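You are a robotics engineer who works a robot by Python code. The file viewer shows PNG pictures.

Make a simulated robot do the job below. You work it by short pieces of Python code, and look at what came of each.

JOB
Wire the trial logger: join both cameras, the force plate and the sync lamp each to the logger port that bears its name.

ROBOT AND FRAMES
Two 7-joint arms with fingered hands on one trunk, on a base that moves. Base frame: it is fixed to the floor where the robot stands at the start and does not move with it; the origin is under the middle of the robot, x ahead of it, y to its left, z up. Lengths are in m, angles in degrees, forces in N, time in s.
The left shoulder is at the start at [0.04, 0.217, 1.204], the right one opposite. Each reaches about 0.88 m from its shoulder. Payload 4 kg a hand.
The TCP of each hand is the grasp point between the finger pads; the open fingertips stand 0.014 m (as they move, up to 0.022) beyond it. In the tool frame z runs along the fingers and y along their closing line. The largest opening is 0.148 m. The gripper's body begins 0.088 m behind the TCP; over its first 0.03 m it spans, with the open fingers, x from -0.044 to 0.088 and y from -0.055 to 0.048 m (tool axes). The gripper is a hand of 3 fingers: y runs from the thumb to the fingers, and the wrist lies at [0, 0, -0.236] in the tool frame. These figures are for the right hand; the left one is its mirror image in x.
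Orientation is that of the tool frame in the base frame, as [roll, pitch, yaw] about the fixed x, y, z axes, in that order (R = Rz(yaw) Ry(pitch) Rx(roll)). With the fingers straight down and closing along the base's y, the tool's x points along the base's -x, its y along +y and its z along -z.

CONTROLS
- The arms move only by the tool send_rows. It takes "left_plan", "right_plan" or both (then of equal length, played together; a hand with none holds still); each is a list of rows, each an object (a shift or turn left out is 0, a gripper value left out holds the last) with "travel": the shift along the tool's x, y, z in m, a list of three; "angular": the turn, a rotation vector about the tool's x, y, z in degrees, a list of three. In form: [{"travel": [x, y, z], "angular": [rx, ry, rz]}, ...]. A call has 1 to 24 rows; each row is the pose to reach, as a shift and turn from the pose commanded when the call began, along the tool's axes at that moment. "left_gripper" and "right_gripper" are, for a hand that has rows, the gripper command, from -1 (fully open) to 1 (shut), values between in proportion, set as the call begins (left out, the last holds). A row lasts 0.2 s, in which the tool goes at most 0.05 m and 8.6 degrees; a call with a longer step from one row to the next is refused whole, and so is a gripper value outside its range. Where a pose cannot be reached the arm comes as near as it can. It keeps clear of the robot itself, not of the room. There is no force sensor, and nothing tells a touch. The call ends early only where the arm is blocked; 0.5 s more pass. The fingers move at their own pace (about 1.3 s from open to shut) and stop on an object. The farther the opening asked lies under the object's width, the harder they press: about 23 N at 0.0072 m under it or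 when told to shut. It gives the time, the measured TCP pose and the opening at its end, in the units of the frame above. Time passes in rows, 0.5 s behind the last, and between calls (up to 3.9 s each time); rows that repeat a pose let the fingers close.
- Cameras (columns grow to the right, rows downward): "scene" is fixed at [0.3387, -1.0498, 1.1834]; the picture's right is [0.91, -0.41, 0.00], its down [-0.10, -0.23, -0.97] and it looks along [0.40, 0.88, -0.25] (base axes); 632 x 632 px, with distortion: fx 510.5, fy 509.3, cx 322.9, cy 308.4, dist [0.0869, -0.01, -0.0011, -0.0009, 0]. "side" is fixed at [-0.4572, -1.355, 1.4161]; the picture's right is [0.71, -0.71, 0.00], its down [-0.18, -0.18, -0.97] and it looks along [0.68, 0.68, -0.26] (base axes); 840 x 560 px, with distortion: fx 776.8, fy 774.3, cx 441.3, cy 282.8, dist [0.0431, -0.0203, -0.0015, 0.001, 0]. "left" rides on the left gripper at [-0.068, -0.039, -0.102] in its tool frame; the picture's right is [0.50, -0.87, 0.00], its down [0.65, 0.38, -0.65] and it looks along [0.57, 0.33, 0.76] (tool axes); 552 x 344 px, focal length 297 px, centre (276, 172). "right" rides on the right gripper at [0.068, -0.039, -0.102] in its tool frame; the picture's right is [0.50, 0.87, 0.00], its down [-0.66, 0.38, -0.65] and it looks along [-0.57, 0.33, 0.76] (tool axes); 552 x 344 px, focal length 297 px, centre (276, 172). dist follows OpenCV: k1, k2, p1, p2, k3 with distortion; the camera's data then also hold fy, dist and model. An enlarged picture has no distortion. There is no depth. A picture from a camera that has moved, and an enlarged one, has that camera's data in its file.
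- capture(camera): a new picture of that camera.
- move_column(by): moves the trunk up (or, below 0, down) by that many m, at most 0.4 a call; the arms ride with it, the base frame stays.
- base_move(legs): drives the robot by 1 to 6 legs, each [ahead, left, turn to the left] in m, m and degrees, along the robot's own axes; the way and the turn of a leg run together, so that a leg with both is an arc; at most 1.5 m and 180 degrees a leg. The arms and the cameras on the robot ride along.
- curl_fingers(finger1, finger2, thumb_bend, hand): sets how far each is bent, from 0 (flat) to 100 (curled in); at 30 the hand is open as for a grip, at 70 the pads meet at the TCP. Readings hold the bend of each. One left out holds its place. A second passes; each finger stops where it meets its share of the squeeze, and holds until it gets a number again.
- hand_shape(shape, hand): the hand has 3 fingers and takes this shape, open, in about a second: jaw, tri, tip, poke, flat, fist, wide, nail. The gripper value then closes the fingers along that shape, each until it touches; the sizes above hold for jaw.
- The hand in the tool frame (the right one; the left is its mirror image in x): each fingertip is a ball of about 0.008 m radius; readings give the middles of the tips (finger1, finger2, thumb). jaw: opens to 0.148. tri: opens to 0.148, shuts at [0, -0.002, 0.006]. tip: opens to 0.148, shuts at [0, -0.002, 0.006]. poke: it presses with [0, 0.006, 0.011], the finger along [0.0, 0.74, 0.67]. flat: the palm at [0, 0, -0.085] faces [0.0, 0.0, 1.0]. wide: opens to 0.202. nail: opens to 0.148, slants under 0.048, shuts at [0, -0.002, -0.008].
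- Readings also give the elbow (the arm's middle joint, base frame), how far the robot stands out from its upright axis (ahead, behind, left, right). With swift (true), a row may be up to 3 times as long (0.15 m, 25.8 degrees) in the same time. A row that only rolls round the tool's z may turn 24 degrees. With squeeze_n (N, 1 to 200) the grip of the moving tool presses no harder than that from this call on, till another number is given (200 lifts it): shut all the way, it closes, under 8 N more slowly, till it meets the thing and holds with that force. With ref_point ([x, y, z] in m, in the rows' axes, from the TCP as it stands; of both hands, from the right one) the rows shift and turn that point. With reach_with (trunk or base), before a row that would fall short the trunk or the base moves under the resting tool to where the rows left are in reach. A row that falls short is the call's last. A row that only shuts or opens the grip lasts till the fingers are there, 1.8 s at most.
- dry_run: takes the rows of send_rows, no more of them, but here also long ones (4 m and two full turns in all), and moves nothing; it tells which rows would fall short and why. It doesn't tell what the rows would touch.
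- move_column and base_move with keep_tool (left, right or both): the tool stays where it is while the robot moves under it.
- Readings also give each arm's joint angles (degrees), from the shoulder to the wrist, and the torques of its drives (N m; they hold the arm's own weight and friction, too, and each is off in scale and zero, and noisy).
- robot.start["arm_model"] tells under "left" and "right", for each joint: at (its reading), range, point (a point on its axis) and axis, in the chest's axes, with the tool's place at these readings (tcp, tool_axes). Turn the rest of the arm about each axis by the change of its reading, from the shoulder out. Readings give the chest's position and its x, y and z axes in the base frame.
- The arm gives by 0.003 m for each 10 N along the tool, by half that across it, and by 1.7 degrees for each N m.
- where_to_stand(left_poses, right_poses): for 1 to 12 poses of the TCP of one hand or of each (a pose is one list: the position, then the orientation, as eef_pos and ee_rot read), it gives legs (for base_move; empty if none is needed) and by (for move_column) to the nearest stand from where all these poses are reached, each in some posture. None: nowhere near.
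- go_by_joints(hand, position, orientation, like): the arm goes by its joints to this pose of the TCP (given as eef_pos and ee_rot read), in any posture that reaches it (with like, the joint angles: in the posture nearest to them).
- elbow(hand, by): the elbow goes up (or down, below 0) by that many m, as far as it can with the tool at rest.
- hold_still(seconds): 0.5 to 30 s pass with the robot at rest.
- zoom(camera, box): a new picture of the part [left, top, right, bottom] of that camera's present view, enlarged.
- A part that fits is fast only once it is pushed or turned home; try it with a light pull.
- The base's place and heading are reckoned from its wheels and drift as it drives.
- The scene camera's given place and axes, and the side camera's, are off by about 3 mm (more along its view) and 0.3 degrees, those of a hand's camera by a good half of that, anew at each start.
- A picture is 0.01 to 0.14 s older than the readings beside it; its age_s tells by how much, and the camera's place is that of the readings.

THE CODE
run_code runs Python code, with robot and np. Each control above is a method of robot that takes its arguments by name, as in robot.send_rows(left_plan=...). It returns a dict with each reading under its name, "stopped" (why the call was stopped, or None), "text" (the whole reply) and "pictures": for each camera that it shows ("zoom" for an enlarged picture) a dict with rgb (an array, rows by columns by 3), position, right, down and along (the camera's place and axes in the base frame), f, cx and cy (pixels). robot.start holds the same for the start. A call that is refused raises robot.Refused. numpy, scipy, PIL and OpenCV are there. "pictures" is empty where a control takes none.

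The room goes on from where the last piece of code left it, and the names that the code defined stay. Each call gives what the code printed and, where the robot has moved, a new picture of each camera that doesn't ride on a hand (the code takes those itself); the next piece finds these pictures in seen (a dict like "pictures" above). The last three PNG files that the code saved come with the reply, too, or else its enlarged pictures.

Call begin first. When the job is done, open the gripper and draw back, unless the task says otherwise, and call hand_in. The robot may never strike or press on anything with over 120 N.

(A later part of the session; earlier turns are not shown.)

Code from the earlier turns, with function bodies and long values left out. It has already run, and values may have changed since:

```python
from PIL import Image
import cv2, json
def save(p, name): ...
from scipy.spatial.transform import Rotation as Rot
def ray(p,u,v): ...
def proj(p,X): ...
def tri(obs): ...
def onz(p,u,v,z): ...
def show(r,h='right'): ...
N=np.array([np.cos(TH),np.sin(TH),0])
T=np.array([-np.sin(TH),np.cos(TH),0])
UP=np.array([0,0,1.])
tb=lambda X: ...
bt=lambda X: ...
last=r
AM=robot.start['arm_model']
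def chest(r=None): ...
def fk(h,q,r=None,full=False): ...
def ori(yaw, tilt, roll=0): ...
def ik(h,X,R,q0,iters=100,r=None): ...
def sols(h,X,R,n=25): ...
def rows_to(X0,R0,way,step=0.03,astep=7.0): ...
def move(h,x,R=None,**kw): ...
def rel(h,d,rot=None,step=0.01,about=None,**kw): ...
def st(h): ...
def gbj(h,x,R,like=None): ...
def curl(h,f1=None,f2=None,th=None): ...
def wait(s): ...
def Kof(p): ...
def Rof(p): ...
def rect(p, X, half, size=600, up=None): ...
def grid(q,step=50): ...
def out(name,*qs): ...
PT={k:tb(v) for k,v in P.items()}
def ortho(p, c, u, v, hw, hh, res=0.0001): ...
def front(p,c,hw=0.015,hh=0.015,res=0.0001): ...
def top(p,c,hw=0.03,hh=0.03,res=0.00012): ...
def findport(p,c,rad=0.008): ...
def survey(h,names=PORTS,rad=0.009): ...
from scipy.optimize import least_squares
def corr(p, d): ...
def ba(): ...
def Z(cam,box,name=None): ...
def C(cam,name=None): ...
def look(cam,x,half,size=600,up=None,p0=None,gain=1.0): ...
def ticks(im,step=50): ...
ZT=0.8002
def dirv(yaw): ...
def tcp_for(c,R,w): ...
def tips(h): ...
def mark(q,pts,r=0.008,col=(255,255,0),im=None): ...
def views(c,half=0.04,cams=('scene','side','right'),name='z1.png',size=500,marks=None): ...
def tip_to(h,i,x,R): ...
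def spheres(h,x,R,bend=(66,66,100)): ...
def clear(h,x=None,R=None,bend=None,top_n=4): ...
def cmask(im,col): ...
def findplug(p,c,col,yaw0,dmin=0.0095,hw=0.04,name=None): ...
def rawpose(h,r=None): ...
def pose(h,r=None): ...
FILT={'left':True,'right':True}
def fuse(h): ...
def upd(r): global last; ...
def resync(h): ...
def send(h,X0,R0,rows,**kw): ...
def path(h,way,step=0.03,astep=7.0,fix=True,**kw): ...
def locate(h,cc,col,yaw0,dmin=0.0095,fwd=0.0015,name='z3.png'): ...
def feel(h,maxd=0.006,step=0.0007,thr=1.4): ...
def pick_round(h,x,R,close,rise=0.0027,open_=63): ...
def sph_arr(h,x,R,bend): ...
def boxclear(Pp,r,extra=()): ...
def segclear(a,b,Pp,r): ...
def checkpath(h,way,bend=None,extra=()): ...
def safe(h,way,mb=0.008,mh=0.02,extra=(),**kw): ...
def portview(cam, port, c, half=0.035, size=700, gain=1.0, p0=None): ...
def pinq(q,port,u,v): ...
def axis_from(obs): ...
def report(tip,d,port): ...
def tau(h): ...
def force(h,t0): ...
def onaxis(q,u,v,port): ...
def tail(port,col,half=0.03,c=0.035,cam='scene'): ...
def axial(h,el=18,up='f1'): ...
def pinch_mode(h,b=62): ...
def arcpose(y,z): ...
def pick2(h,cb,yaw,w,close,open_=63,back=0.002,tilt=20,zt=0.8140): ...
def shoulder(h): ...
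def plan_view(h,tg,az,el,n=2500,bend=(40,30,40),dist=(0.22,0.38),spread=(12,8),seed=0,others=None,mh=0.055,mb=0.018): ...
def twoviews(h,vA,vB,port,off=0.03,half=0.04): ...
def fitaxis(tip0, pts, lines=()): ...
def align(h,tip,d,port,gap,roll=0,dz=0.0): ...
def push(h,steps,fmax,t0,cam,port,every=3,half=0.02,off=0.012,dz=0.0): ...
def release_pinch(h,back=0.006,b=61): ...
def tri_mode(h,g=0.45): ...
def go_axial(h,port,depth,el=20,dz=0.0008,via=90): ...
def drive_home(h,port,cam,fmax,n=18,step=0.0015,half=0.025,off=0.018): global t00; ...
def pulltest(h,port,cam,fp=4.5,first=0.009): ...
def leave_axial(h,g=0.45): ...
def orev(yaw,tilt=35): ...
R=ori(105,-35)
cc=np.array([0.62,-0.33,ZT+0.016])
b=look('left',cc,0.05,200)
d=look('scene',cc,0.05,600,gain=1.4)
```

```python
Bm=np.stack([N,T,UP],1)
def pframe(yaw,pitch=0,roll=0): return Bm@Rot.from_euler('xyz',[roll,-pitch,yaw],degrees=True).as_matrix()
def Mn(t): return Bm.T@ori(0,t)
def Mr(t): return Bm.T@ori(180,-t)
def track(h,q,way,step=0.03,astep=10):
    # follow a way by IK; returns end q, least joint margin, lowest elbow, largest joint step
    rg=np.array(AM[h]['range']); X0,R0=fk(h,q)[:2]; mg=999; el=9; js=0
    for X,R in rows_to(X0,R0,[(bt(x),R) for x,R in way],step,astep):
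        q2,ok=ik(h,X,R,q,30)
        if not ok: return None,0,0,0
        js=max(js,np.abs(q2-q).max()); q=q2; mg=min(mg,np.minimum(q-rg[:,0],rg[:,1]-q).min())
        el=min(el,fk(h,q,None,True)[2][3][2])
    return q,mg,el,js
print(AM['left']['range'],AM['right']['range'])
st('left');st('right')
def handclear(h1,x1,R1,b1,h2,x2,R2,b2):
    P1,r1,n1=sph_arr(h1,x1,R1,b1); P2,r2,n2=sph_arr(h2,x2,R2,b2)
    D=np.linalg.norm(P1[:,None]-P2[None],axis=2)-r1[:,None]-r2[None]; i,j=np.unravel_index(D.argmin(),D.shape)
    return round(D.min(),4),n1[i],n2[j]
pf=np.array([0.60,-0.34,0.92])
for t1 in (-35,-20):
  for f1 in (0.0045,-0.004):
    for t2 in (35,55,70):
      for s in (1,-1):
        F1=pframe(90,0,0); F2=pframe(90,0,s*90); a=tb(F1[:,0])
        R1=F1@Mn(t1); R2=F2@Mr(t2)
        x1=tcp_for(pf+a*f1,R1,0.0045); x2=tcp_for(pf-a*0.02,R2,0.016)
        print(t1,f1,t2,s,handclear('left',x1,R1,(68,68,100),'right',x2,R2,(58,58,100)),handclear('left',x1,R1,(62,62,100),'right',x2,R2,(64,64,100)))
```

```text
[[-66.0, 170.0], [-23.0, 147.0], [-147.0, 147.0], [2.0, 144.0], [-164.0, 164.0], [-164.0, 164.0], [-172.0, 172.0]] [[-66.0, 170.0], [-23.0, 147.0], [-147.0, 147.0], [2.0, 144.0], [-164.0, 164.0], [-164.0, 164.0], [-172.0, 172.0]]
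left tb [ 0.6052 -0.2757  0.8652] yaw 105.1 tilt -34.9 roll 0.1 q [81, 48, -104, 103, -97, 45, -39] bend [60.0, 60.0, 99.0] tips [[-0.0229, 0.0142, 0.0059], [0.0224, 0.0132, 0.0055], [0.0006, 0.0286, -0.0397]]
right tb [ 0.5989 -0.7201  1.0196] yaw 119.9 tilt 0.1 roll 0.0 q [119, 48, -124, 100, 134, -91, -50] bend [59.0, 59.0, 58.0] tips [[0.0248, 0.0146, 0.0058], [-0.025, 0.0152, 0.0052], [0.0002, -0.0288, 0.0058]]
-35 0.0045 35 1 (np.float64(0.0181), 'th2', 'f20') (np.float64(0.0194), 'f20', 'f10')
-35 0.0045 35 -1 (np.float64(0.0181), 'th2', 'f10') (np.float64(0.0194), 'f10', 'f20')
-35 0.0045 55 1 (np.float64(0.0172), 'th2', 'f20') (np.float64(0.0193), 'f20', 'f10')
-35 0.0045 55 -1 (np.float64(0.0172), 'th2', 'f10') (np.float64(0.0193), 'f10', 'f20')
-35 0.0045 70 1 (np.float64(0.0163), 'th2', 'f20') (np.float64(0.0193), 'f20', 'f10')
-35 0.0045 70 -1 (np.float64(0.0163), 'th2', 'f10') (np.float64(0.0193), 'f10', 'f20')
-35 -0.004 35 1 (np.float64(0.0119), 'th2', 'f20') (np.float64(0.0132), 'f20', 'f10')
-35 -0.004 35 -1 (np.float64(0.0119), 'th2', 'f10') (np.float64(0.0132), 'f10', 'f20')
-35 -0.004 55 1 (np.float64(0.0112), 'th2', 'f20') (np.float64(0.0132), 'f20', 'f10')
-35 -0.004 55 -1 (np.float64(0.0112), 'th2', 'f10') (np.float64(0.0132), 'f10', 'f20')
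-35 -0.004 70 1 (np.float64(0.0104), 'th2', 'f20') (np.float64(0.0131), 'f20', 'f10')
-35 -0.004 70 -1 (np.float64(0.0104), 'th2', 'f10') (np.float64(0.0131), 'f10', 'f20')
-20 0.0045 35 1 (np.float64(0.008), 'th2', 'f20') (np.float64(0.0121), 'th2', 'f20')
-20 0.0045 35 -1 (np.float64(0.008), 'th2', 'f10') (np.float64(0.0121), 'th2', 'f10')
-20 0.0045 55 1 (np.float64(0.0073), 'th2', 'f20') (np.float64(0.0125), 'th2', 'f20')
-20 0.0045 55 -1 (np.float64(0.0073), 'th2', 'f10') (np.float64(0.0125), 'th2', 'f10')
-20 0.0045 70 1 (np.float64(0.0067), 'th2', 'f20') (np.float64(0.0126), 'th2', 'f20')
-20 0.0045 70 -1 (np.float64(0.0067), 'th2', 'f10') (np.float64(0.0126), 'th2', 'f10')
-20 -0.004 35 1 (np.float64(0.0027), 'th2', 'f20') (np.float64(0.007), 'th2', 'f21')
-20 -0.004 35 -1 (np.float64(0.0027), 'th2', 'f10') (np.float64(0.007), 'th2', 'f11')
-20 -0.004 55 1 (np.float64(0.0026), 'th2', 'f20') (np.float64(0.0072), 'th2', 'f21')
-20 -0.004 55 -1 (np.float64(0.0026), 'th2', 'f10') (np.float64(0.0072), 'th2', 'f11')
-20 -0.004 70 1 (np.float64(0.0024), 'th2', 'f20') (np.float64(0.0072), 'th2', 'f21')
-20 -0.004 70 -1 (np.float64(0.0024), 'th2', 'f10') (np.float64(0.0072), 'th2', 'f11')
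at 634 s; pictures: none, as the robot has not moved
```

```python
import itertools,time
t0_=time.time()
qL=np.array(last['left_joint angles']); qR=np.array(last['right_joint angles'])
t1=-35;t2=55
Rpick=pframe(99)@Mn(t1); xpick=tcp_for(np.array([0.617,-0.336,0.811]),Rpick,0.008)
qp,mg,el,js=track('left',qL,[(xpick,Rpick),(xpick+[0,0,0.06],Rpick)]); print(qp.round(),mg,el)
Rins=pframe(0)@Mr(t2); xins=tcp_for(PT['L_macro']-[0.05,0,0],Rins,0.016)
qi,mg,el,js=track('right',qR,[([0.62,-0.55,1.0],ori(180,-35)),(xins+[0,0,0.06],Rins)]); print(qi.round(),mg,el,js)
pf=np.array([0.61,-0.33,0.90])
res=[]
for yaw,pitch,r2,s in itertools.product((50,70,90),(0,-15),(0,30,45,60),(1,-1)):
    F2=pframe(yaw,pitch,s*r2); F1=pframe(yaw,pitch,s*(r2-90)); a=tb(F1[:,0])
    R1=F1@Mn(t1); R2=F2@Mr(t2)
    x1=tcp_for(pf-a*0.004,R1,0.008); x2=tcp_for(pf-a*0.02,R2,0.016)
    A=track('left',qp,[(x1,R1)]); B_=track('right',qi,[(x2,R2)])
    c1=boxclear(*sph_arr('left',x1,R1,(68,68,100))[:2]); c2=boxclear(*sph_arr('right',x2,R2,(58,58,100))[:2])
    w1=x1-tb(R1[:,2])*0.236; w2=x2-tb(R2[:,2])*0.236
    if A[0] is not None and B_[0] is not None:
        print(yaw,pitch,r2,s,'L',A[0].round(),round(A[1]),round(A[2],2),round(A[3]),'R',B_[0].round(),round(B_[1]),round(B_[2],2),round(B_[3]),round(c1,3),round(c2,3),w1.round(2),w2.round(2))
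print(time.time()-t0_)
```

```text
[  82.   39. -103.   97.  -94.   49.  -44.] 43.30969015848119 1.1195952155074336
[  88.   -5. -118.   83.   58.  -87.  -41.] 17.594355969329754 1.1771772241054737 7.705165352308143
50 0 0 1 L [  70.   44. -119.   88. -123.  -54.  -54.] 26 1.09 16 R [  94.   18. -129.  118.   14.  -51.  -61.] 18 1.19 10 0.04 0.086 [ 0.54 -0.1   0.9 ] [ 0.47 -0.49  1.05]
50 0 30 1 L [  54.   49.  -75.   98.  -64.   39. -151.] 21 1.06 19 R [  84.   29. -117.  107.    8.  -15.  -63.] 25 1.16 15 0.07 0.072 [ 0.56 -0.12  1.  ] [ 0.53 -0.54  1.03]
50 0 45 1 L [  68.   47.  -87.   97.  -73.   46. -132.] 40 1.1 15 R [  78.   31. -111.  100.    7.    1.  -64.] 25 1.13 16 0.08 0.065 [ 0.58 -0.14  1.04] [ 0.55 -0.56  1.  ]
50 0 60 1 L [  77.   42.  -93.   92.  -77.   58. -122.] 46 1.14 13 R [  72.   31. -107.   93.    8.   17.  -65.] 24 1.1 16 0.086 0.058 [ 0.62 -0.17  1.08] [ 0.57 -0.57  0.97]
50 -15 0 1 L [  64.   42. -116.   82. -118.  -66.  -40.] 26 1.07 23 R [ 101.   13. -126.  113.   48.  -43.  -85.] 21 1.19 10 0.006 0.092 [ 0.54 -0.1   0.87] [ 0.5  -0.46  1.1 ]
50 -15 30 1 L [  45.   46.  -63.   89.  -56.   52. -160.] 12 1.02 19 R [  99.   19. -129.  104.   54.  -11.  -90.] 18 1.19 18 0.063 0.08 [ 0.57 -0.1   0.96] [ 0.55 -0.51  1.08]
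50 -15 45 1 L [  58.   45.  -76.   87.  -61.   58. -146.] 26 1.06 17 R [  99.   19. -135.   99.   53.    7.  -88.] 12 1.19 22 0.073 0.076 [ 0.6  -0.11  1.  ] [ 0.57 -0.53  1.06]
50 -15 60 1 L [  69.   40.  -85.   80.  -65.   70. -138.] 34 1.1 17 R [  96.   20. -137.   94.   48.   22.  -80.] 10 1.18 20 0.083 0.071 [ 0.64 -0.13  1.04] [ 0.59 -0.55  1.03]
70 0 0 1 L [  26.   46.  -59.  104. -161.  -13.  -57.] 3 0.97 16 R [  95.   23. -128.  107.   -4.  -14.  -77.] 19 1.19 12 0.04 0.086 [ 0.46 -0.14  0.9 ] [ 0.54 -0.53  1.05]
70 0 30 1 L [  62.   53.  -93.  114. -151.   12.  -40.] 13 1.09 10 R [  91.   23. -127.   90.   10.   24.  -87.] 20 1.19 17 0.07 0.072 [ 0.49 -0.15  1.  ] [ 0.61 -0.56  1.03]
70 0 45 1 L [  78.   50. -105.  112. -116.   19.  -60.] 32 1.14 6 R [  90.   19. -132.   79.   14.   43.  -88.] 15 1.18 17 0.08 0.059 [ 0.52 -0.16  1.04] [ 0.63 -0.57  1.  ]
70 0 60 1 L [  80.   46. -101.  106.  -95.   37.  -78.] 38 1.15 9 R [  87.   16. -136.   69.   15.   61.  -86.] 11 1.16 20 0.086 0.054 [ 0.56 -0.17  1.08] [ 0.66 -0.57  0.97]
70 0 60 -1 L [  85.   12. -113.   41.  -75.  116. -117.] 34 1.16 18 R [  91.    6. -144.  119.    5.  -92.  -83.] 3 1.18 11 0.06 0.058 [ 0.75 -0.24  1.08] [ 0.42 -0.49  0.97]
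70 -15 0 1 L [  20.   42.  -52.   99. -161.  -25.  -43.] 3 0.94 16 R [ 108.   10. -139.  104.   38.   -9. -104.] 8 1.19 13 0.006 0.092 [ 0.46 -0.14  0.87] [ 0.55 -0.49  1.1 ]
90 0 45 -1 L [  80.   13. -110.   34.  -70.  121. -103.] 32 1.13 21 R [  97.   16. -144.  110.  -37.  -43.  -74.] 3 1.18 11 0.023 0.065 [ 0.75 -0.2   1.04] [ 0.51 -0.54  1.  ]
90 0 60 -1 L [  83.   25. -103.   61.  -69.   92.  -84.] 44 1.16 13 R [  92.   16. -144.  111.  -33.  -57.  -87.] 3 1.18 10 0.06 0.058 [ 0.71 -0.2   1.08] [ 0.48 -0.54  0.97]
90 -15 60 -1 L [ 77.  27. -97.  57. -63.  95. -98.] 48 1.12 17 R [ 101.   12. -144.  115.  -13.  -50. -106.] 3 1.18 9 0.046 0.071 [ 0.71 -0.16  1.04] [ 0.48 -0.52  1.03]
6.26898455619812
at 634 s; pictures: none, as the robot has not moved
```

```python
UD=dict(L=0.028,W=0.016,H=0.008,r=0.001)
def usb_sdf(P,D=None):
    # plug frame: origin in the middle of the body's front face, x forward
    D=D or UD
    q=np.abs(P-[-D['L']/2,0,0])-(np.array([D['L'],D['W'],D['H']])/2-D['r'])
    body=np.linalg.norm(np.maximum(q,0),axis=-1)+np.minimum(q.max(-1),0)-D['r']
    s=-D['L']-P[...,0]; rr=np.hypot(P[...,1],P[...,2])
    relf=np.maximum(rr-(0.0036-0.1*np.clip(s,0,0.01)),np.maximum(-s-0.001,s-0.010))
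    return np.minimum(body,relf)
def edgepix(q,col,n=160,thr=None):
    im=cv2.GaussianBlur(q['rgb'],(0,0),1.2); f=im.astype(float)
    if col=='black': m=(f.max(2)<(thr or 45)).astype(np.uint8)
    else: m=cmask(im,col).astype(np.uint8)
    m=cv2.morphologyEx(m,cv2.MORPH_CLOSE,np.ones((5,5),np.uint8)); m=cv2.morphologyEx(m,cv2.MORPH_OPEN,np.ones((3,3),np.uint8))
    cs,_=cv2.findContours(m,cv2.RETR_EXTERNAL,cv2.CHAIN_APPROX_NONE)
    if not cs: return np.zeros((0,2))
    P=np.vstack([c[:,0] for c in cs if len(c)>40] or [np.zeros((0,2),int)])
    teal=((f[...,1]>1.45*f[...,0])&(f[...,1]>0.9*f[...,2])&(f[...,1]>25)).astype(np.uint8)
    teal=cv2.dilate(cv2.morphologyEx(teal,cv2.MORPH_OPEN,np.ones((5,5),np.uint8)),np.ones((13,13),np.uint8))
    Hh,W=m.shape; P=P[(teal[P[:,1],P[:,0]]==0)&(P[:,0]>2)&(P[:,1]>2)&(P[:,0]<W-3)&(P[:,1]<Hh-3)]
    return P[np.linspace(0,len(P)-1,min(n,len(P))).astype(int)]+0.5
def usb_wire():
    L,W,H=UD['L'],UD['W']/2,UD['H']/2; E=[]
    for x0,x1,w,h_ in ((-L,0,W,H),(0,0.0095,0.006,0.00225)):
        c=[(w,h_),(w,-h_),(-w,-h_),(-w,h_)]
        for i in range(4):
            E+=[((x0,*c[i]),(x1,*c[i])),((x0,*c[i]),(x0,*c[(i+1)%4])),((x1,*c[i]),(x1,*c[(i+1)%4]))]
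    return np.array(E)
def usb_draw(q,p,F,im=None,col=(255,255,0)):
    im=np.ascontiguousarray(q['rgb']).copy() if im is None else im; o=im.copy()
    for e in usb_wire():
        uv=((proj(q,bt(p)+e@F.T)-0.5)*16).round().astype(int); cv2.line(o,tuple(uv[0].tolist()),tuple(uv[1].tolist()),col,1,cv2.LINE_AA,4)
    return cv2.addWeighted(o,0.55,im,0.45,0)
def fangles(F):
    r,p_,y=Rot.from_matrix(Bm.T@F).as_euler('xyz',degrees=True); return round(y,1),round(-p_,1),round(r,1)
def fitusb(qs,p0,F0,col,wts=None,sp=0.004,sa=10,name='z1.png',thr=None,sz=None,shift=0.0004):
    EP=[edgepix(q,col,thr=(thr[i] if thr else None)) for i,q in enumerate(qs)]; RS=[]
    ss=np.linspace(-0.035,0.035,141)
    for q,P in zip(qs,EP):
        d=np.array([ray(q,*u)[1] for u in P]).reshape(-1,3); d/=np.linalg.norm(d,axis=1)[:,None]; o=np.array(q['position'])
        c=bt(p0)-F0[:,0]*0.016; RS.append(o+d[:,None]*(((c-o)@d.T)[:,None]+ss)[...,None])
    wts=wts or [1]*len(qs)
    def un(x): return bt(p0+x[:3]),F0@Rot.from_rotvec(x[3:6]*30).as_matrix()
    def rr(x):
        X,F=un(x); return [usb_sdf((R_+q['right']*x[6+2*i]+q['down']*x[7+2*i]-X)@F).min(1) for i,(R_,q) in enumerate(zip(RS,qs))]
    def res(x,sc):
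        r=np.concatenate([np.sign(e)*np.sqrt(np.log1p((e/sc)**2))*w*0.5 for e,w in zip(rr(x),wts)])
        return np.r_[r,x[:2]/sp,x[2]/(sz or sp),x[3:6]*30/np.radians(sa),np.repeat(wts,2)*x[6:]/shift]
    x=np.zeros(6+2*len(qs))
    for sc in (0.002,0.0008,0.0003): x=least_squares(res,x,args=(sc,),x_scale=1e-3,diff_step=None,max_nfev=25).x
    X,F=un(x); ims=[]
    for i,(q,P,e) in enumerate(zip(qs,EP,rr(x))):
        im=usb_draw(q,tb(X-q['right']*x[6+2*i]-q['down']*x[7+2*i]),F)
        for u,ee in zip(P,e): cv2.circle(im,(int(u[0]),int(u[1])),1,(0,255,0) if abs(ee)<0.0003 else (255,0,0),-1)
        ims.append(im)
    out(name,*ims); print('face',tb(X).round(4),'ypr',fangles(F),'inl',[int((abs(e)<0.0003).sum()) for e in rr(x)],'shifts',(x[6:]*1000).round(1))
    return tb(X),F
qs=views(np.array([0.618,-0.346,0.808]),0.03,cams=('scene','side','left'))
pP,FP=fitusb(qs,np.array([0.616,-0.332,0.8082]),pframe(99,0,90),'purple',wts=[0.7,0.5,1],sz=0.0003)
```

```text
face [ 0.6152 -0.332   0.8084] ypr (np.float64(99.1), np.float64(-0.5), np.float64(85.7)) inl [68, 58, 89] shifts [1.1 0.6 0.  0.  0.5 0.2]
at 634 s; pictures: z1.png
```

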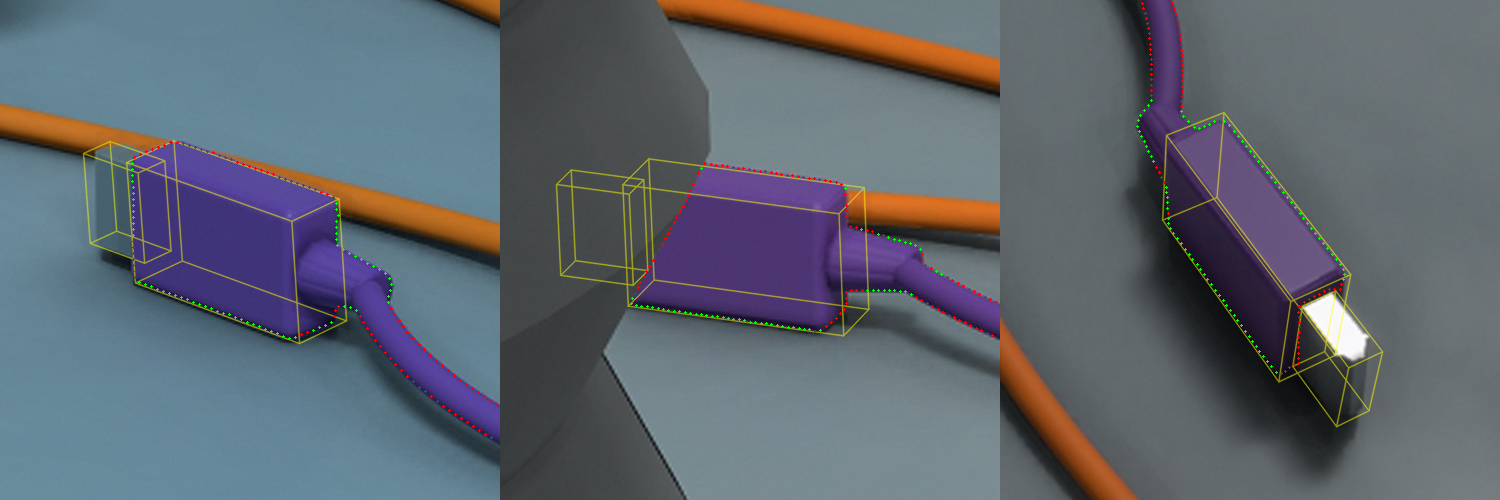

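```python
UD=dict(L=0.028,W=0.016,H=0.008,r=0.001,RL=0.011,R0=0.0036,R1=0.0026)
def usb_sdf(P,D=None):
    D=D or UD
    q=np.abs(P-[-D['L']/2,0,0])-(np.array([D['L'],D['W'],D['H']])/2-D['r'])
    body=np.linalg.norm(np.maximum(q,0),axis=-1)+np.minimum(q.max(-1),0)-D['r']
    s=-D['L']-P[...,0]; rr=np.hypot(P[...,1],P[...,2])
    relf=np.maximum(rr-(D['R0']+(D['R1']-D['R0'])*np.clip(s/D['RL'],0,1)),np.maximum(-s-0.001,s-D['RL']))
    return np.minimum(body,relf)
qs2=views(np.array([0.50,-0.58,0.808]),0.03,cams=('scene','side','left'),name='z2.png')
def rays_for(qs,c):
    ss=np.linspace(-0.035,0.035,141); RS=[];EP=[]
    for q in qs:
        P=edgepix(q,'purple',220); d=np.array([ray(q,*u)[1] for u in P]); o=np.array(q['position']); RS.append(o+d[:,None]*(((bt(c)-o)@d.T)[:,None]+ss)[...,None]); EP.append(P)
    return RS,EP
RS1,EP1=rays_for(qs,np.array([0.618,-0.346,0.808])); RS2,EP2=rays_for(qs2,np.array([0.50,-0.58,0.808]))
keys=list(UD)
def allr(x):
    D=dict(zip(keys,x[:7])); o=[]
    for k,(RS,qq) in enumerate(((RS1,qs),(RS2,qs2))):
        y=x[7+9*k:16+9*k]; X=bt([y[0],y[1],0.8082]); F=pframe(y[2]*1e3,0,90)
        o+=[usb_sdf((R_+q['right']*y[3+2*i]+q['down']*y[4+2*i]-X)@F,D).min(1) for i,(R_,q) in enumerate(zip(RS,qq))]
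    return o
def res(x,sc): return np.r_[np.concatenate([np.sign(e)*np.sqrt(np.log1p((e/sc)**2))*0.5 for e in allr(x)]),x[10:16]/0.0008,x[19:25]/0.0008]
x=np.r_[list(UD.values()),0.616,-0.332,0.099,np.zeros(6),0.493,-0.592,-0.118,np.zeros(6)]
for sc in (0.002,0.0008,0.0003): x=least_squares(res,x,args=(sc,),x_scale=1e-3,max_nfev=30).x
print((x*1000).round(2))
UD=dict(zip(keys,x[:7])); ims=[]
for j,(q,P,e) in enumerate(zip(qs+qs2,EP1+EP2,allr(x))):
    y=x[7+9*(j//3):]; i=j%3
    im=usb_draw(q,np.array([y[0],y[1],0.8082])-tb(q['right']*y[3+2*i]+q['down']*y[4+2*i]),pframe(y[2]*1e3,0,90))
    for u,ee in zip(P,e): cv2.circle(im,(int(u[0]),int(u[1])),1,(0,255,0) if abs(ee)<0.0003 else (255,0,0),-1)
    ims.append(im)
out('z1.png',*ims[:3]); out('z2.png',*ims[3:])
```

```text
[    31.21     22.7       0.22 -60977.32     11.78  -4156.02     80.
    613.06   -329.68    106.09      0.58     -0.11      1.42      0.11
      2.2      -0.41    481.59   -579.69   -145.22      1.73      0.56
     -0.2       0.51      0.66     -0.2 ]
at 634 s; pictures: z1.png, z2.png
```

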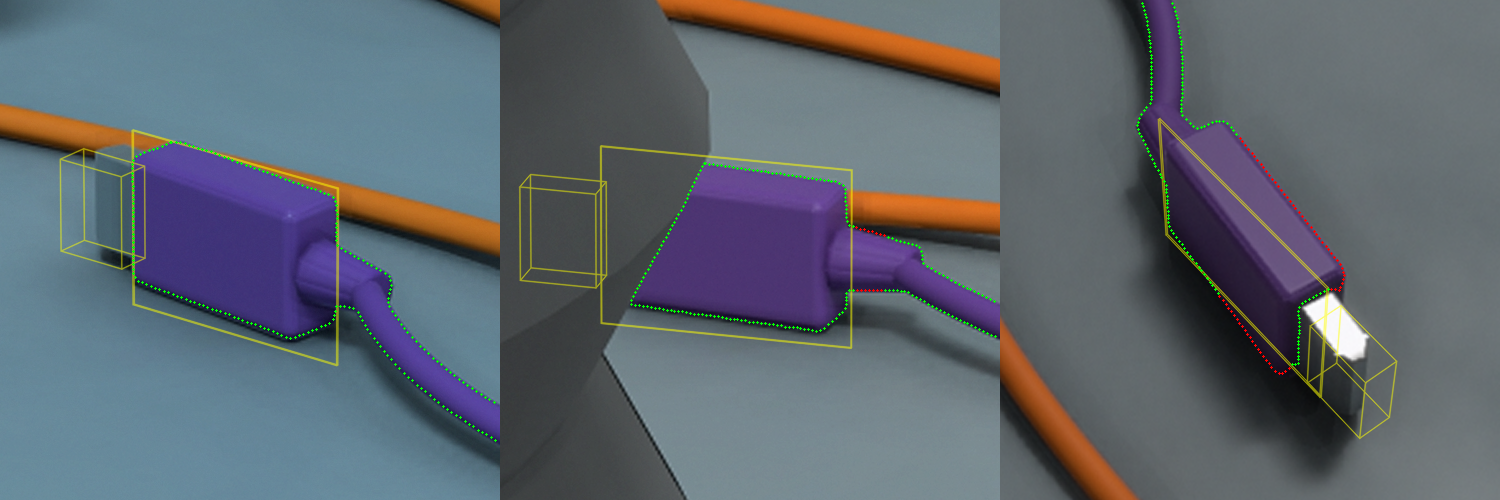

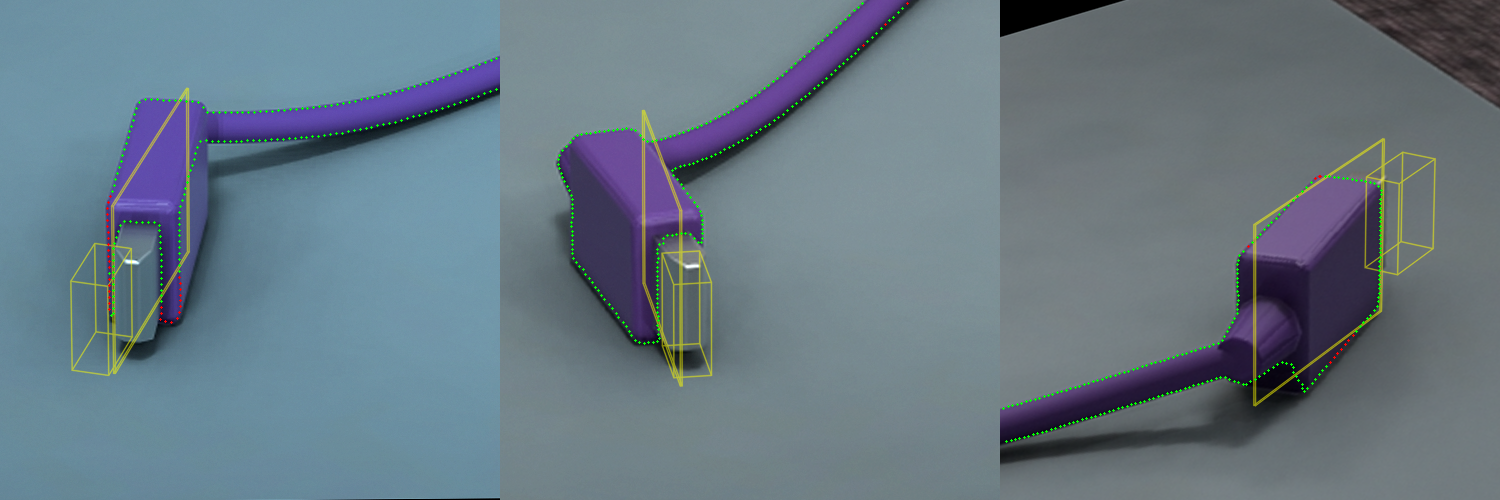

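```python
U0=np.array([0.028,0.016,0.008,0.001,0.011,0.0036,0.0026])
def res(x,sc): return np.r_[np.concatenate([np.sign(e)*np.sqrt(np.log1p((e/sc)**2))*0.5 for e in allr(x)]),x[10:16]/0.0005,x[19:25]/0.0005,(x[:7]-U0)/np.array([5,3,3,2,5,2,2])*1e4*(sc/0.0003)]
x=np.r_[U0,0.616,-0.332,0.099,np.zeros(6),0.490,-0.590,-0.120,np.zeros(6)]
for sc in (0.0015,0.0007,0.0003): x=least_squares(res,x,args=(sc,),x_scale=1e-3,max_nfev=30).x
print((x*1000).round(2))
UD=dict(zip(keys,x[:7])); ims=[]
for j,(q,P,e) in enumerate(zip(qs+qs2,EP1+EP2,allr(x))):
    y=x[7+9*(j//3):]; i=j%3
    im=usb_draw(q,np.array([y[0],y[1],0.8082])-tb(q['right']*y[3+2*i]+q['down']*y[4+2*i]),pframe(y[2]*1e3,0,90))
    for u,ee in zip(P,e): cv2.circle(im,(int(u[0]),int(u[1])),1,(0,255,0) if abs(ee)<0.0003 else (255,0,0),-1)
    ims.append(im)
out('z1.png',*ims[:3]); out('z2.png',*ims[3:])
```

```text
[  27.17   16.27    8.27    0.53   12.01    3.57    2.83  615.34 -331.44
   98.85    0.71    0.86    0.26    0.51    0.76    0.92  492.73 -564.85
 -174.62   -0.74   -0.51    0.78    0.55   -0.08   -0.14]
at 634 s; pictures: z1.png, z2.png
```

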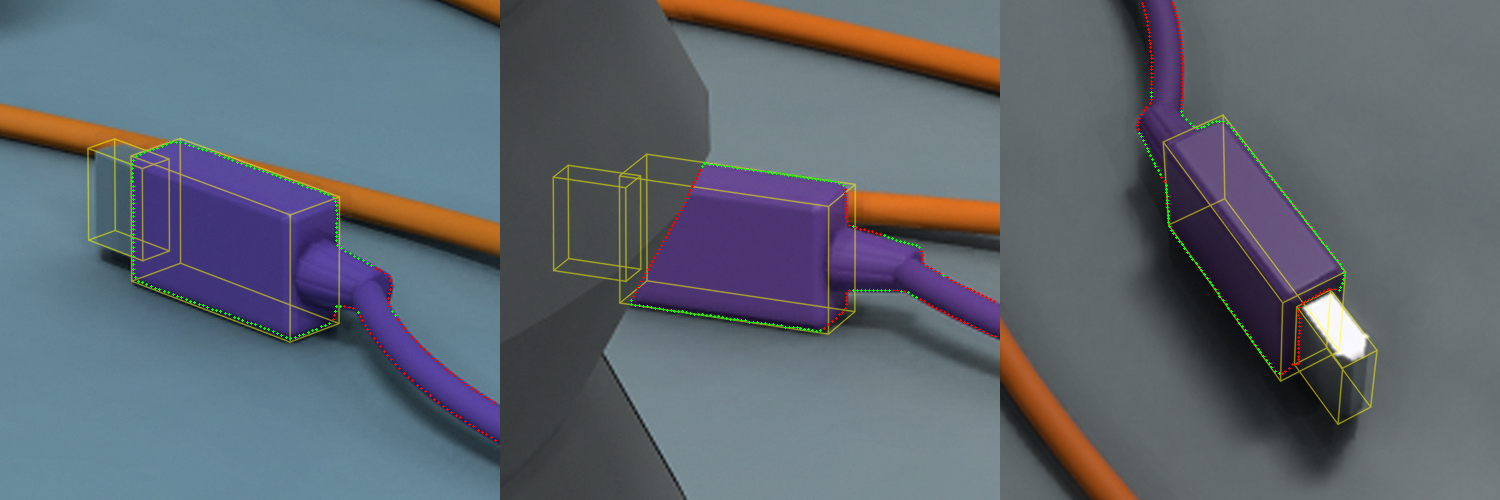

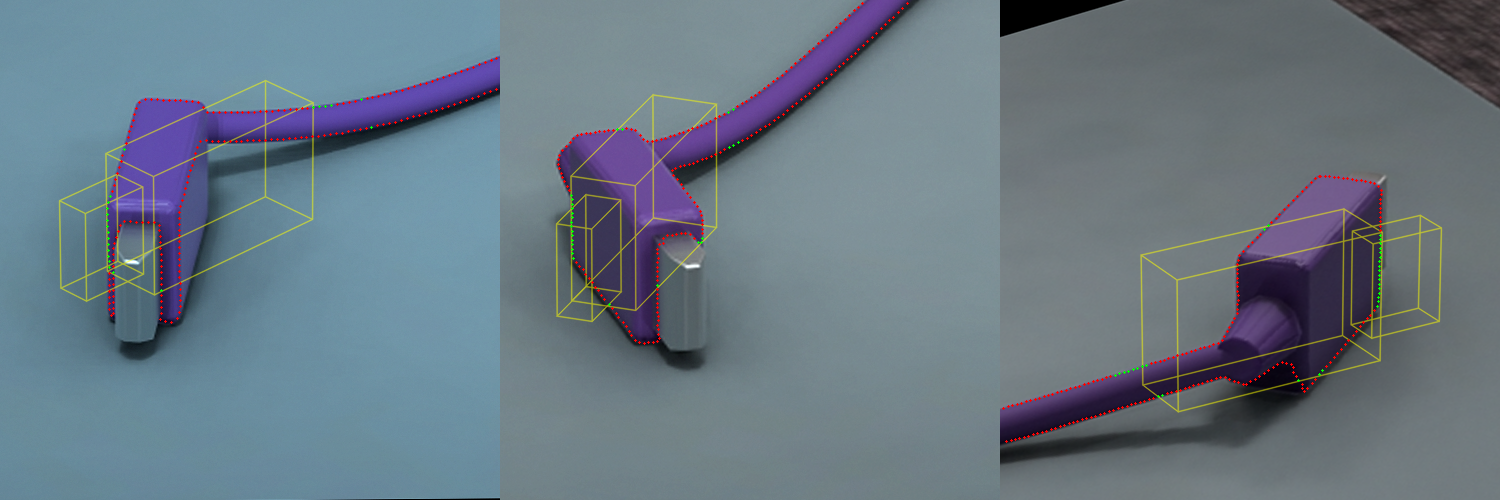

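```python
UD=dict(L=0.0272,W=0.0162,H=0.0082,r=0.0008,RL=0.011,R0=0.0035,R1=0.0027)
pP=np.array([0.6153,-0.3314,0.8082]); FP=pframe(98.9,0,90)
h='left'; R=ori(98.9,-35); c=pP-0.0045*dirv(98.9); c[2]=0.8122
xg=tcp_for(c,R,0.006); print(xg)
curl(h,63.5,63.5)
safe(h,[(xg+[0,0,0.035],R)],step=0.02); move(h,xg+[0,0,0.016],R,step=0.008); st(h); print(tips(h))
qs=views(pP-0.008*dirv(99)+[0,0,0.008],0.035,cams=('scene','side','left'),marks=tips(h)[:2])
```

```text
[ 0.6163 -0.3376  0.8208]
left tb [ 0.6162 -0.3376  0.8367] yaw 99.0 tilt -35.1 roll -0.0 q [77, 38, -102, 95, -95, 45, -44] bend [63.0, 63.0, 100.0] tips [[-0.0179, 0.0112, 0.006], [0.0181, 0.0105, 0.006], [0.0006, 0.0286, -0.0397]]
[[ 0.6329 -0.3291  0.8254]
 [ 0.5975 -0.3353  0.8257]
 [ 0.6083 -0.292   0.8527]]
at 638 s; pictures: scene, side, z1.png
```

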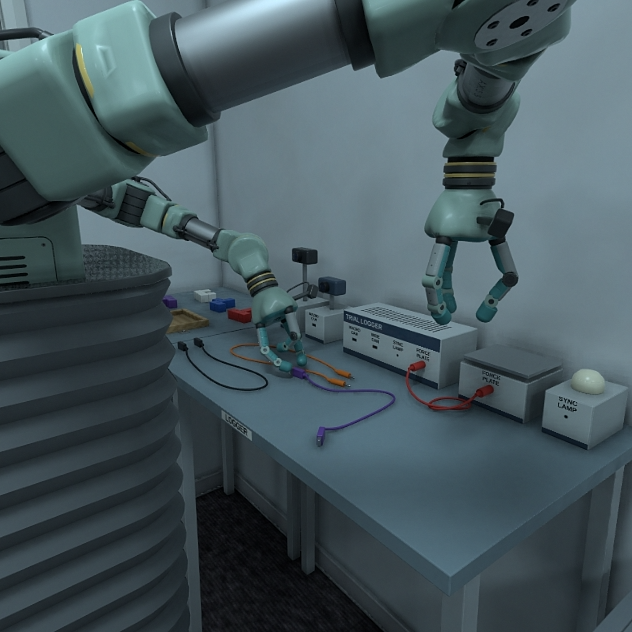

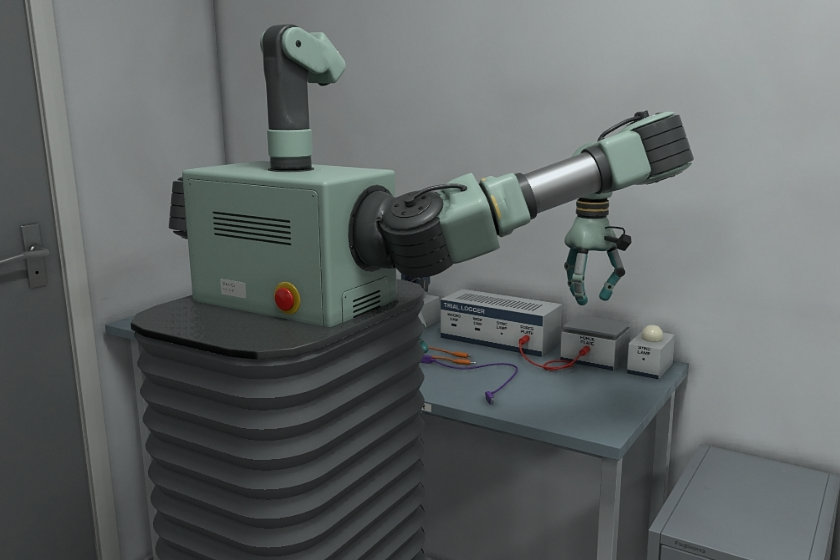

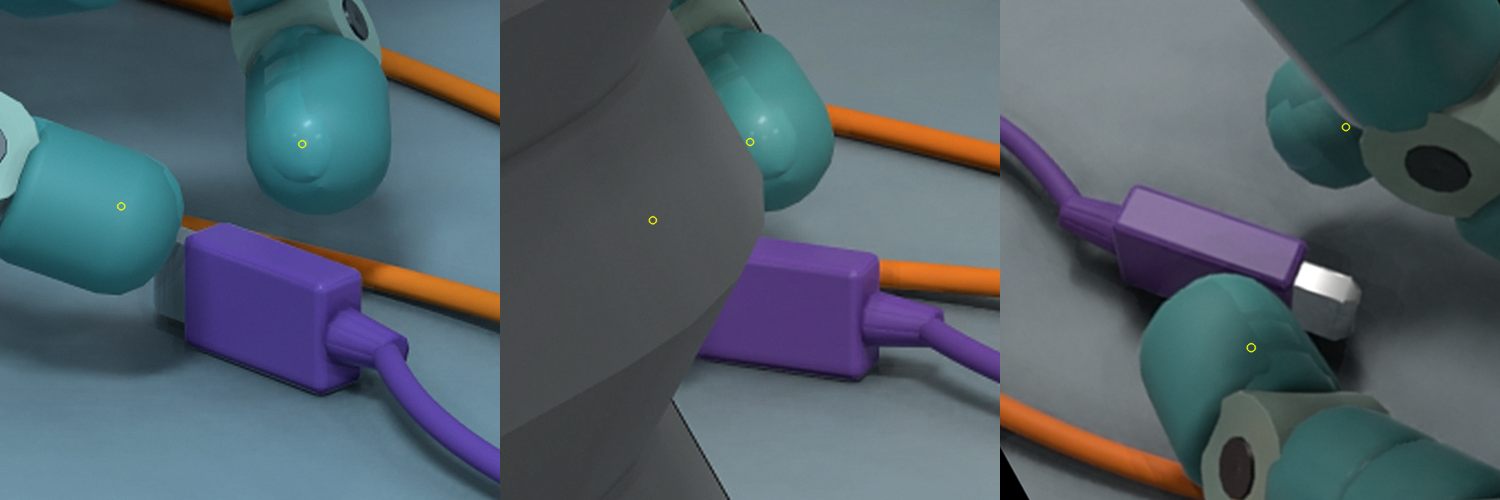

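```python
move(h,xg+[0,0,0.004],R,step=0.004); move(h,xg+[0,0,0.0007],R,step=0.003); FILT[h]=False
t_=tau(h); print(tb(rawpose(h)[0]),tips(h)[:2])
a=views(pP-0.008*dirv(99)+[0,0,0.004],0.035,cams=('scene','left'),marks=tips(h)[:2])
curl(h,73,73); wait(1.0); print(last[h+'_bend'],last[h+'_fingertips'][:2],force(h,t_),tips(h)[:2])
b=views(pP-0.008*dirv(99)+[0,0,0.004],0.035,cams=('scene','left'),marks=tips(h)[:2],name='z2.png')
for i in range(2):
    rel(h,[0,0,0.008],step=0.004); print(last[h+'_bend'],last[h+'_fingertips'][:2])
FILT[h]=True
c_=views(pP-0.008*dirv(99)+[0,0,0.02],0.035,cams=('scene','side','left'),marks=tips(h)[:2],name='z3.png')
```

```text
[ 0.6163 -0.3379  0.8206] [[ 0.6331 -0.3292  0.8099]
 [ 0.5976 -0.3354  0.8103]]
[69.0, 69.0, 100.0] [[-0.0097, 0.002, 0.0052], [0.0106, 0.0011, 0.0049]] [ 0.5 -1.2 -1.5] [[ 0.6261 -0.3375  0.8159]
 [ 0.6061 -0.3412  0.8166]]
[69.0, 69.0, 100.0] [[-0.0097, 0.002, 0.0052], [0.0106, 0.0011, 0.0049]]
[69.0, 69.0, 100.0] [[-0.0097, 0.002, 0.0052], [0.0106, 0.0011, 0.0049]]
at 644 s; pictures: scene, side, z1.png, z2.png, z3.png
```

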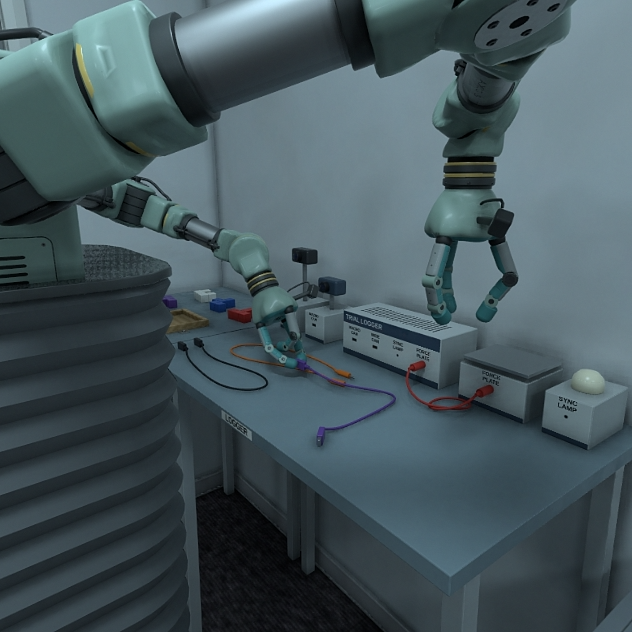

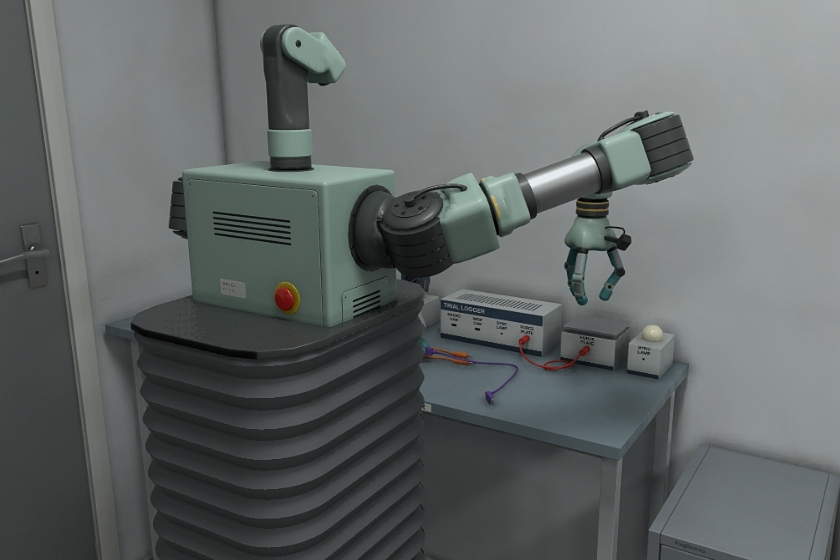

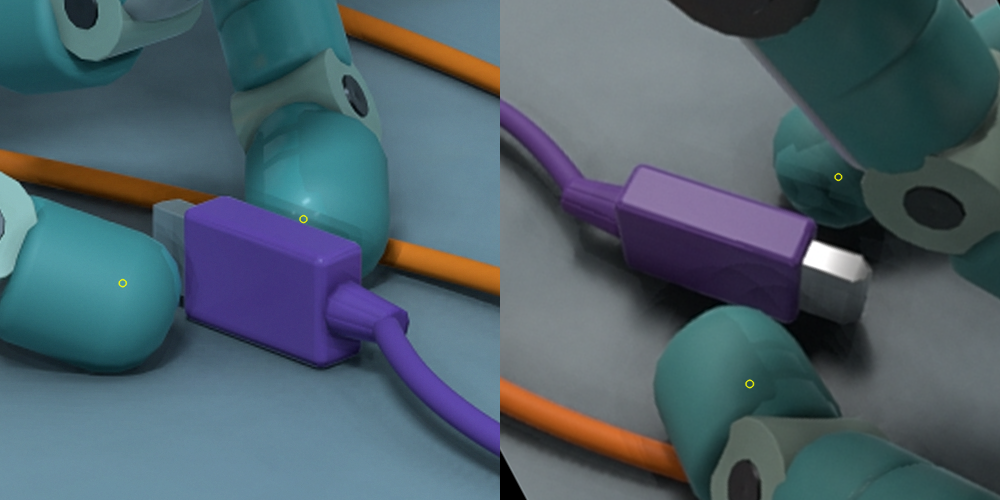

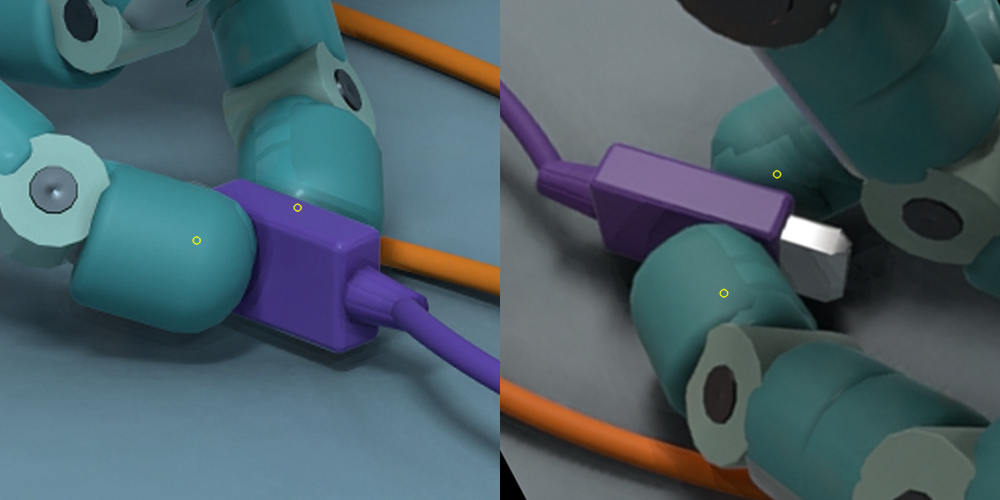

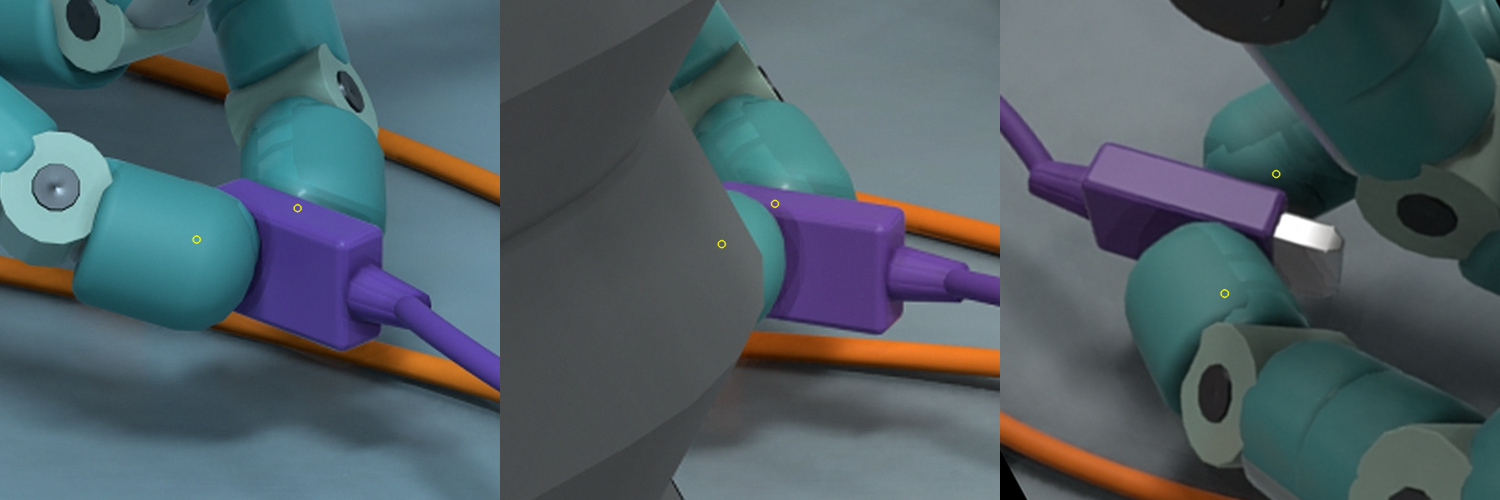

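```python
p1,F1=fitusb(c_,pP+[0,-0.0035,0.019],FP,'purple',wts=[0.7,0.5,1])
def inhand(h,p,F):
    X,R=pose(h); return R.T@(bt(p)-X),R.T@F
def plugat(h,G):
    X,R=pose(h); return tb(X+R@G[0]),R@G[1]
def toolfor(G,p,F):
    R=F@G[1].T; return np.array(p)-tb(R@G[0]),R
GL=inhand('left',p1,F1); print(GL[0])
print('tips in plug frame',((bt(tips('left')[:2])-bt(p1))@F1*1000).round(1))
pinch_mode('right',58); st('right')
```

```text
face [ 0.6146 -0.3357  0.829 ] ypr (np.float64(100.3), np.float64(1.1), np.float64(89.2)) inl [81, 131, 102] shifts [ 0.3  0.1  0.8 -0.1  0.4 -0. ]
[0.0014 0.0066 0.0055]
tips in plug frame [[-3.8  2.8 11. ]
 [-3.8  3.8 -9.3]]
right tb [ 0.599  -0.7201  1.0196] yaw 119.9 tilt 0.1 roll 0.0 q [119, 48, -124, 100, 134, -91, -50] bend [57.0, 57.0, 100.0] tips [[0.028, 0.0159, 0.0063], [-0.0281, 0.0163, 0.0058], [0.0, 0.0277, -0.0393]]
at 650 s; pictures: scene, side, z1.png
```

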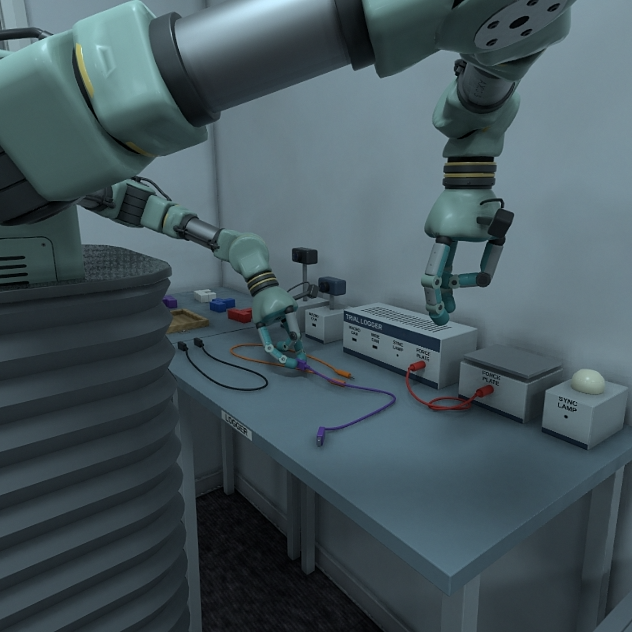

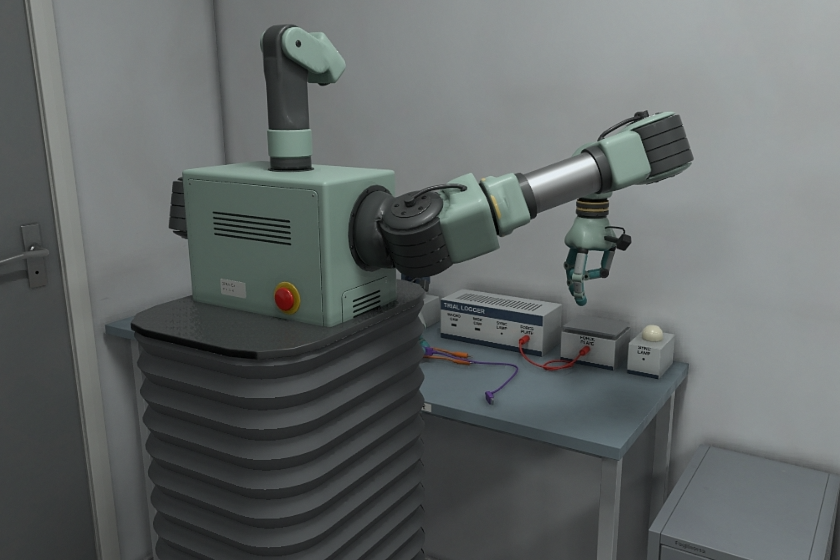

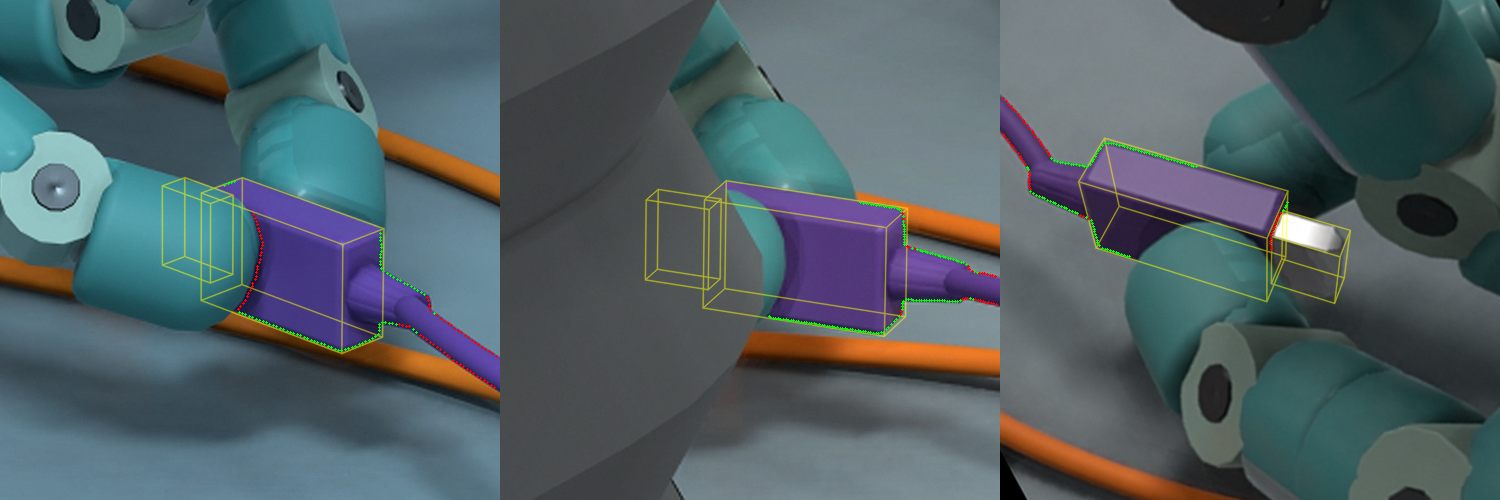

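```python
def dry(h,way):
    X0,R0=pose(h); rows=rows_to(X0,R0,[(bt(x),R) for x,R in way],0.08,20)
    plan=[{'travel':(R0.T@(X-X0)).tolist(),'angular':np.degrees(Rot.from_matrix(R0.T@R).as_rotvec()).tolist()} for X,R in rows]
    r=robot.dry_run(**{h+'_plan':plan}); print(h,len(rows),r['text'][:500])
pf=np.array([0.615,-0.37,0.90]); Fp=pframe(88,0,120)
xl,Rl=toolfor(GL,pf,Fp)
wayL=[(tb(pose('left')[0])+[0,-0.01,0.04],pose('left')[1]),(xl,Rl)]
dry('left',wayL); print(checkpath('left',wayL),track('left',np.array(last['left_joint angles']),wayL))
F2=pframe(88,0,-60); R2=F2@Mr(55); x2=tcp_for(pf-tb(F2[:,0])*0.020,R2,0.016)
wayR=[([0.62,-0.60,1.0],ori(190,-30)),(x2-tb(R2[:,2])*0.07,R2),(x2,R2)]
dry('right',wayR); print(track('right',np.array(last['right_joint angles']),wayR))
print(x2-tb(R2[:,2])*0.306)
```

```text
left 3 every row is in reach
left fingertips at the last pose, as now bent (base frame): [[0.698, -0.21, 0.897], [0.681, -0.213, 0.907], [0.692, -0.162, 0.92]]
(np.float64(0.0366), np.float64(0.3046)) (array([  81.847 ,   18.5387, -102.4737,   53.7451,  -69.0171,   96.2288,
        -88.3377]), np.float64(41.53867226929542), np.float64(1.1399793227364041), np.float64(14.477666559362746))
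right 11 every row is in reach
right fingertips at the last pose, as now bent (base frame): [[0.71, -0.229, 0.921], [0.683, -0.235, 0.872], [0.692, -0.278, 0.904]]
(array([  75.9945,   35.0708, -118.3391,  112.5427,  -32.8252,  -35.2303,
       -119.2625]), np.float64(6.474797755632949), np.float64(1.1140620780653427), np.float64(11.961867875019543))
[ 0.4441 -0.6345  0.9933]
at 650 s; pictures: scene, side
```

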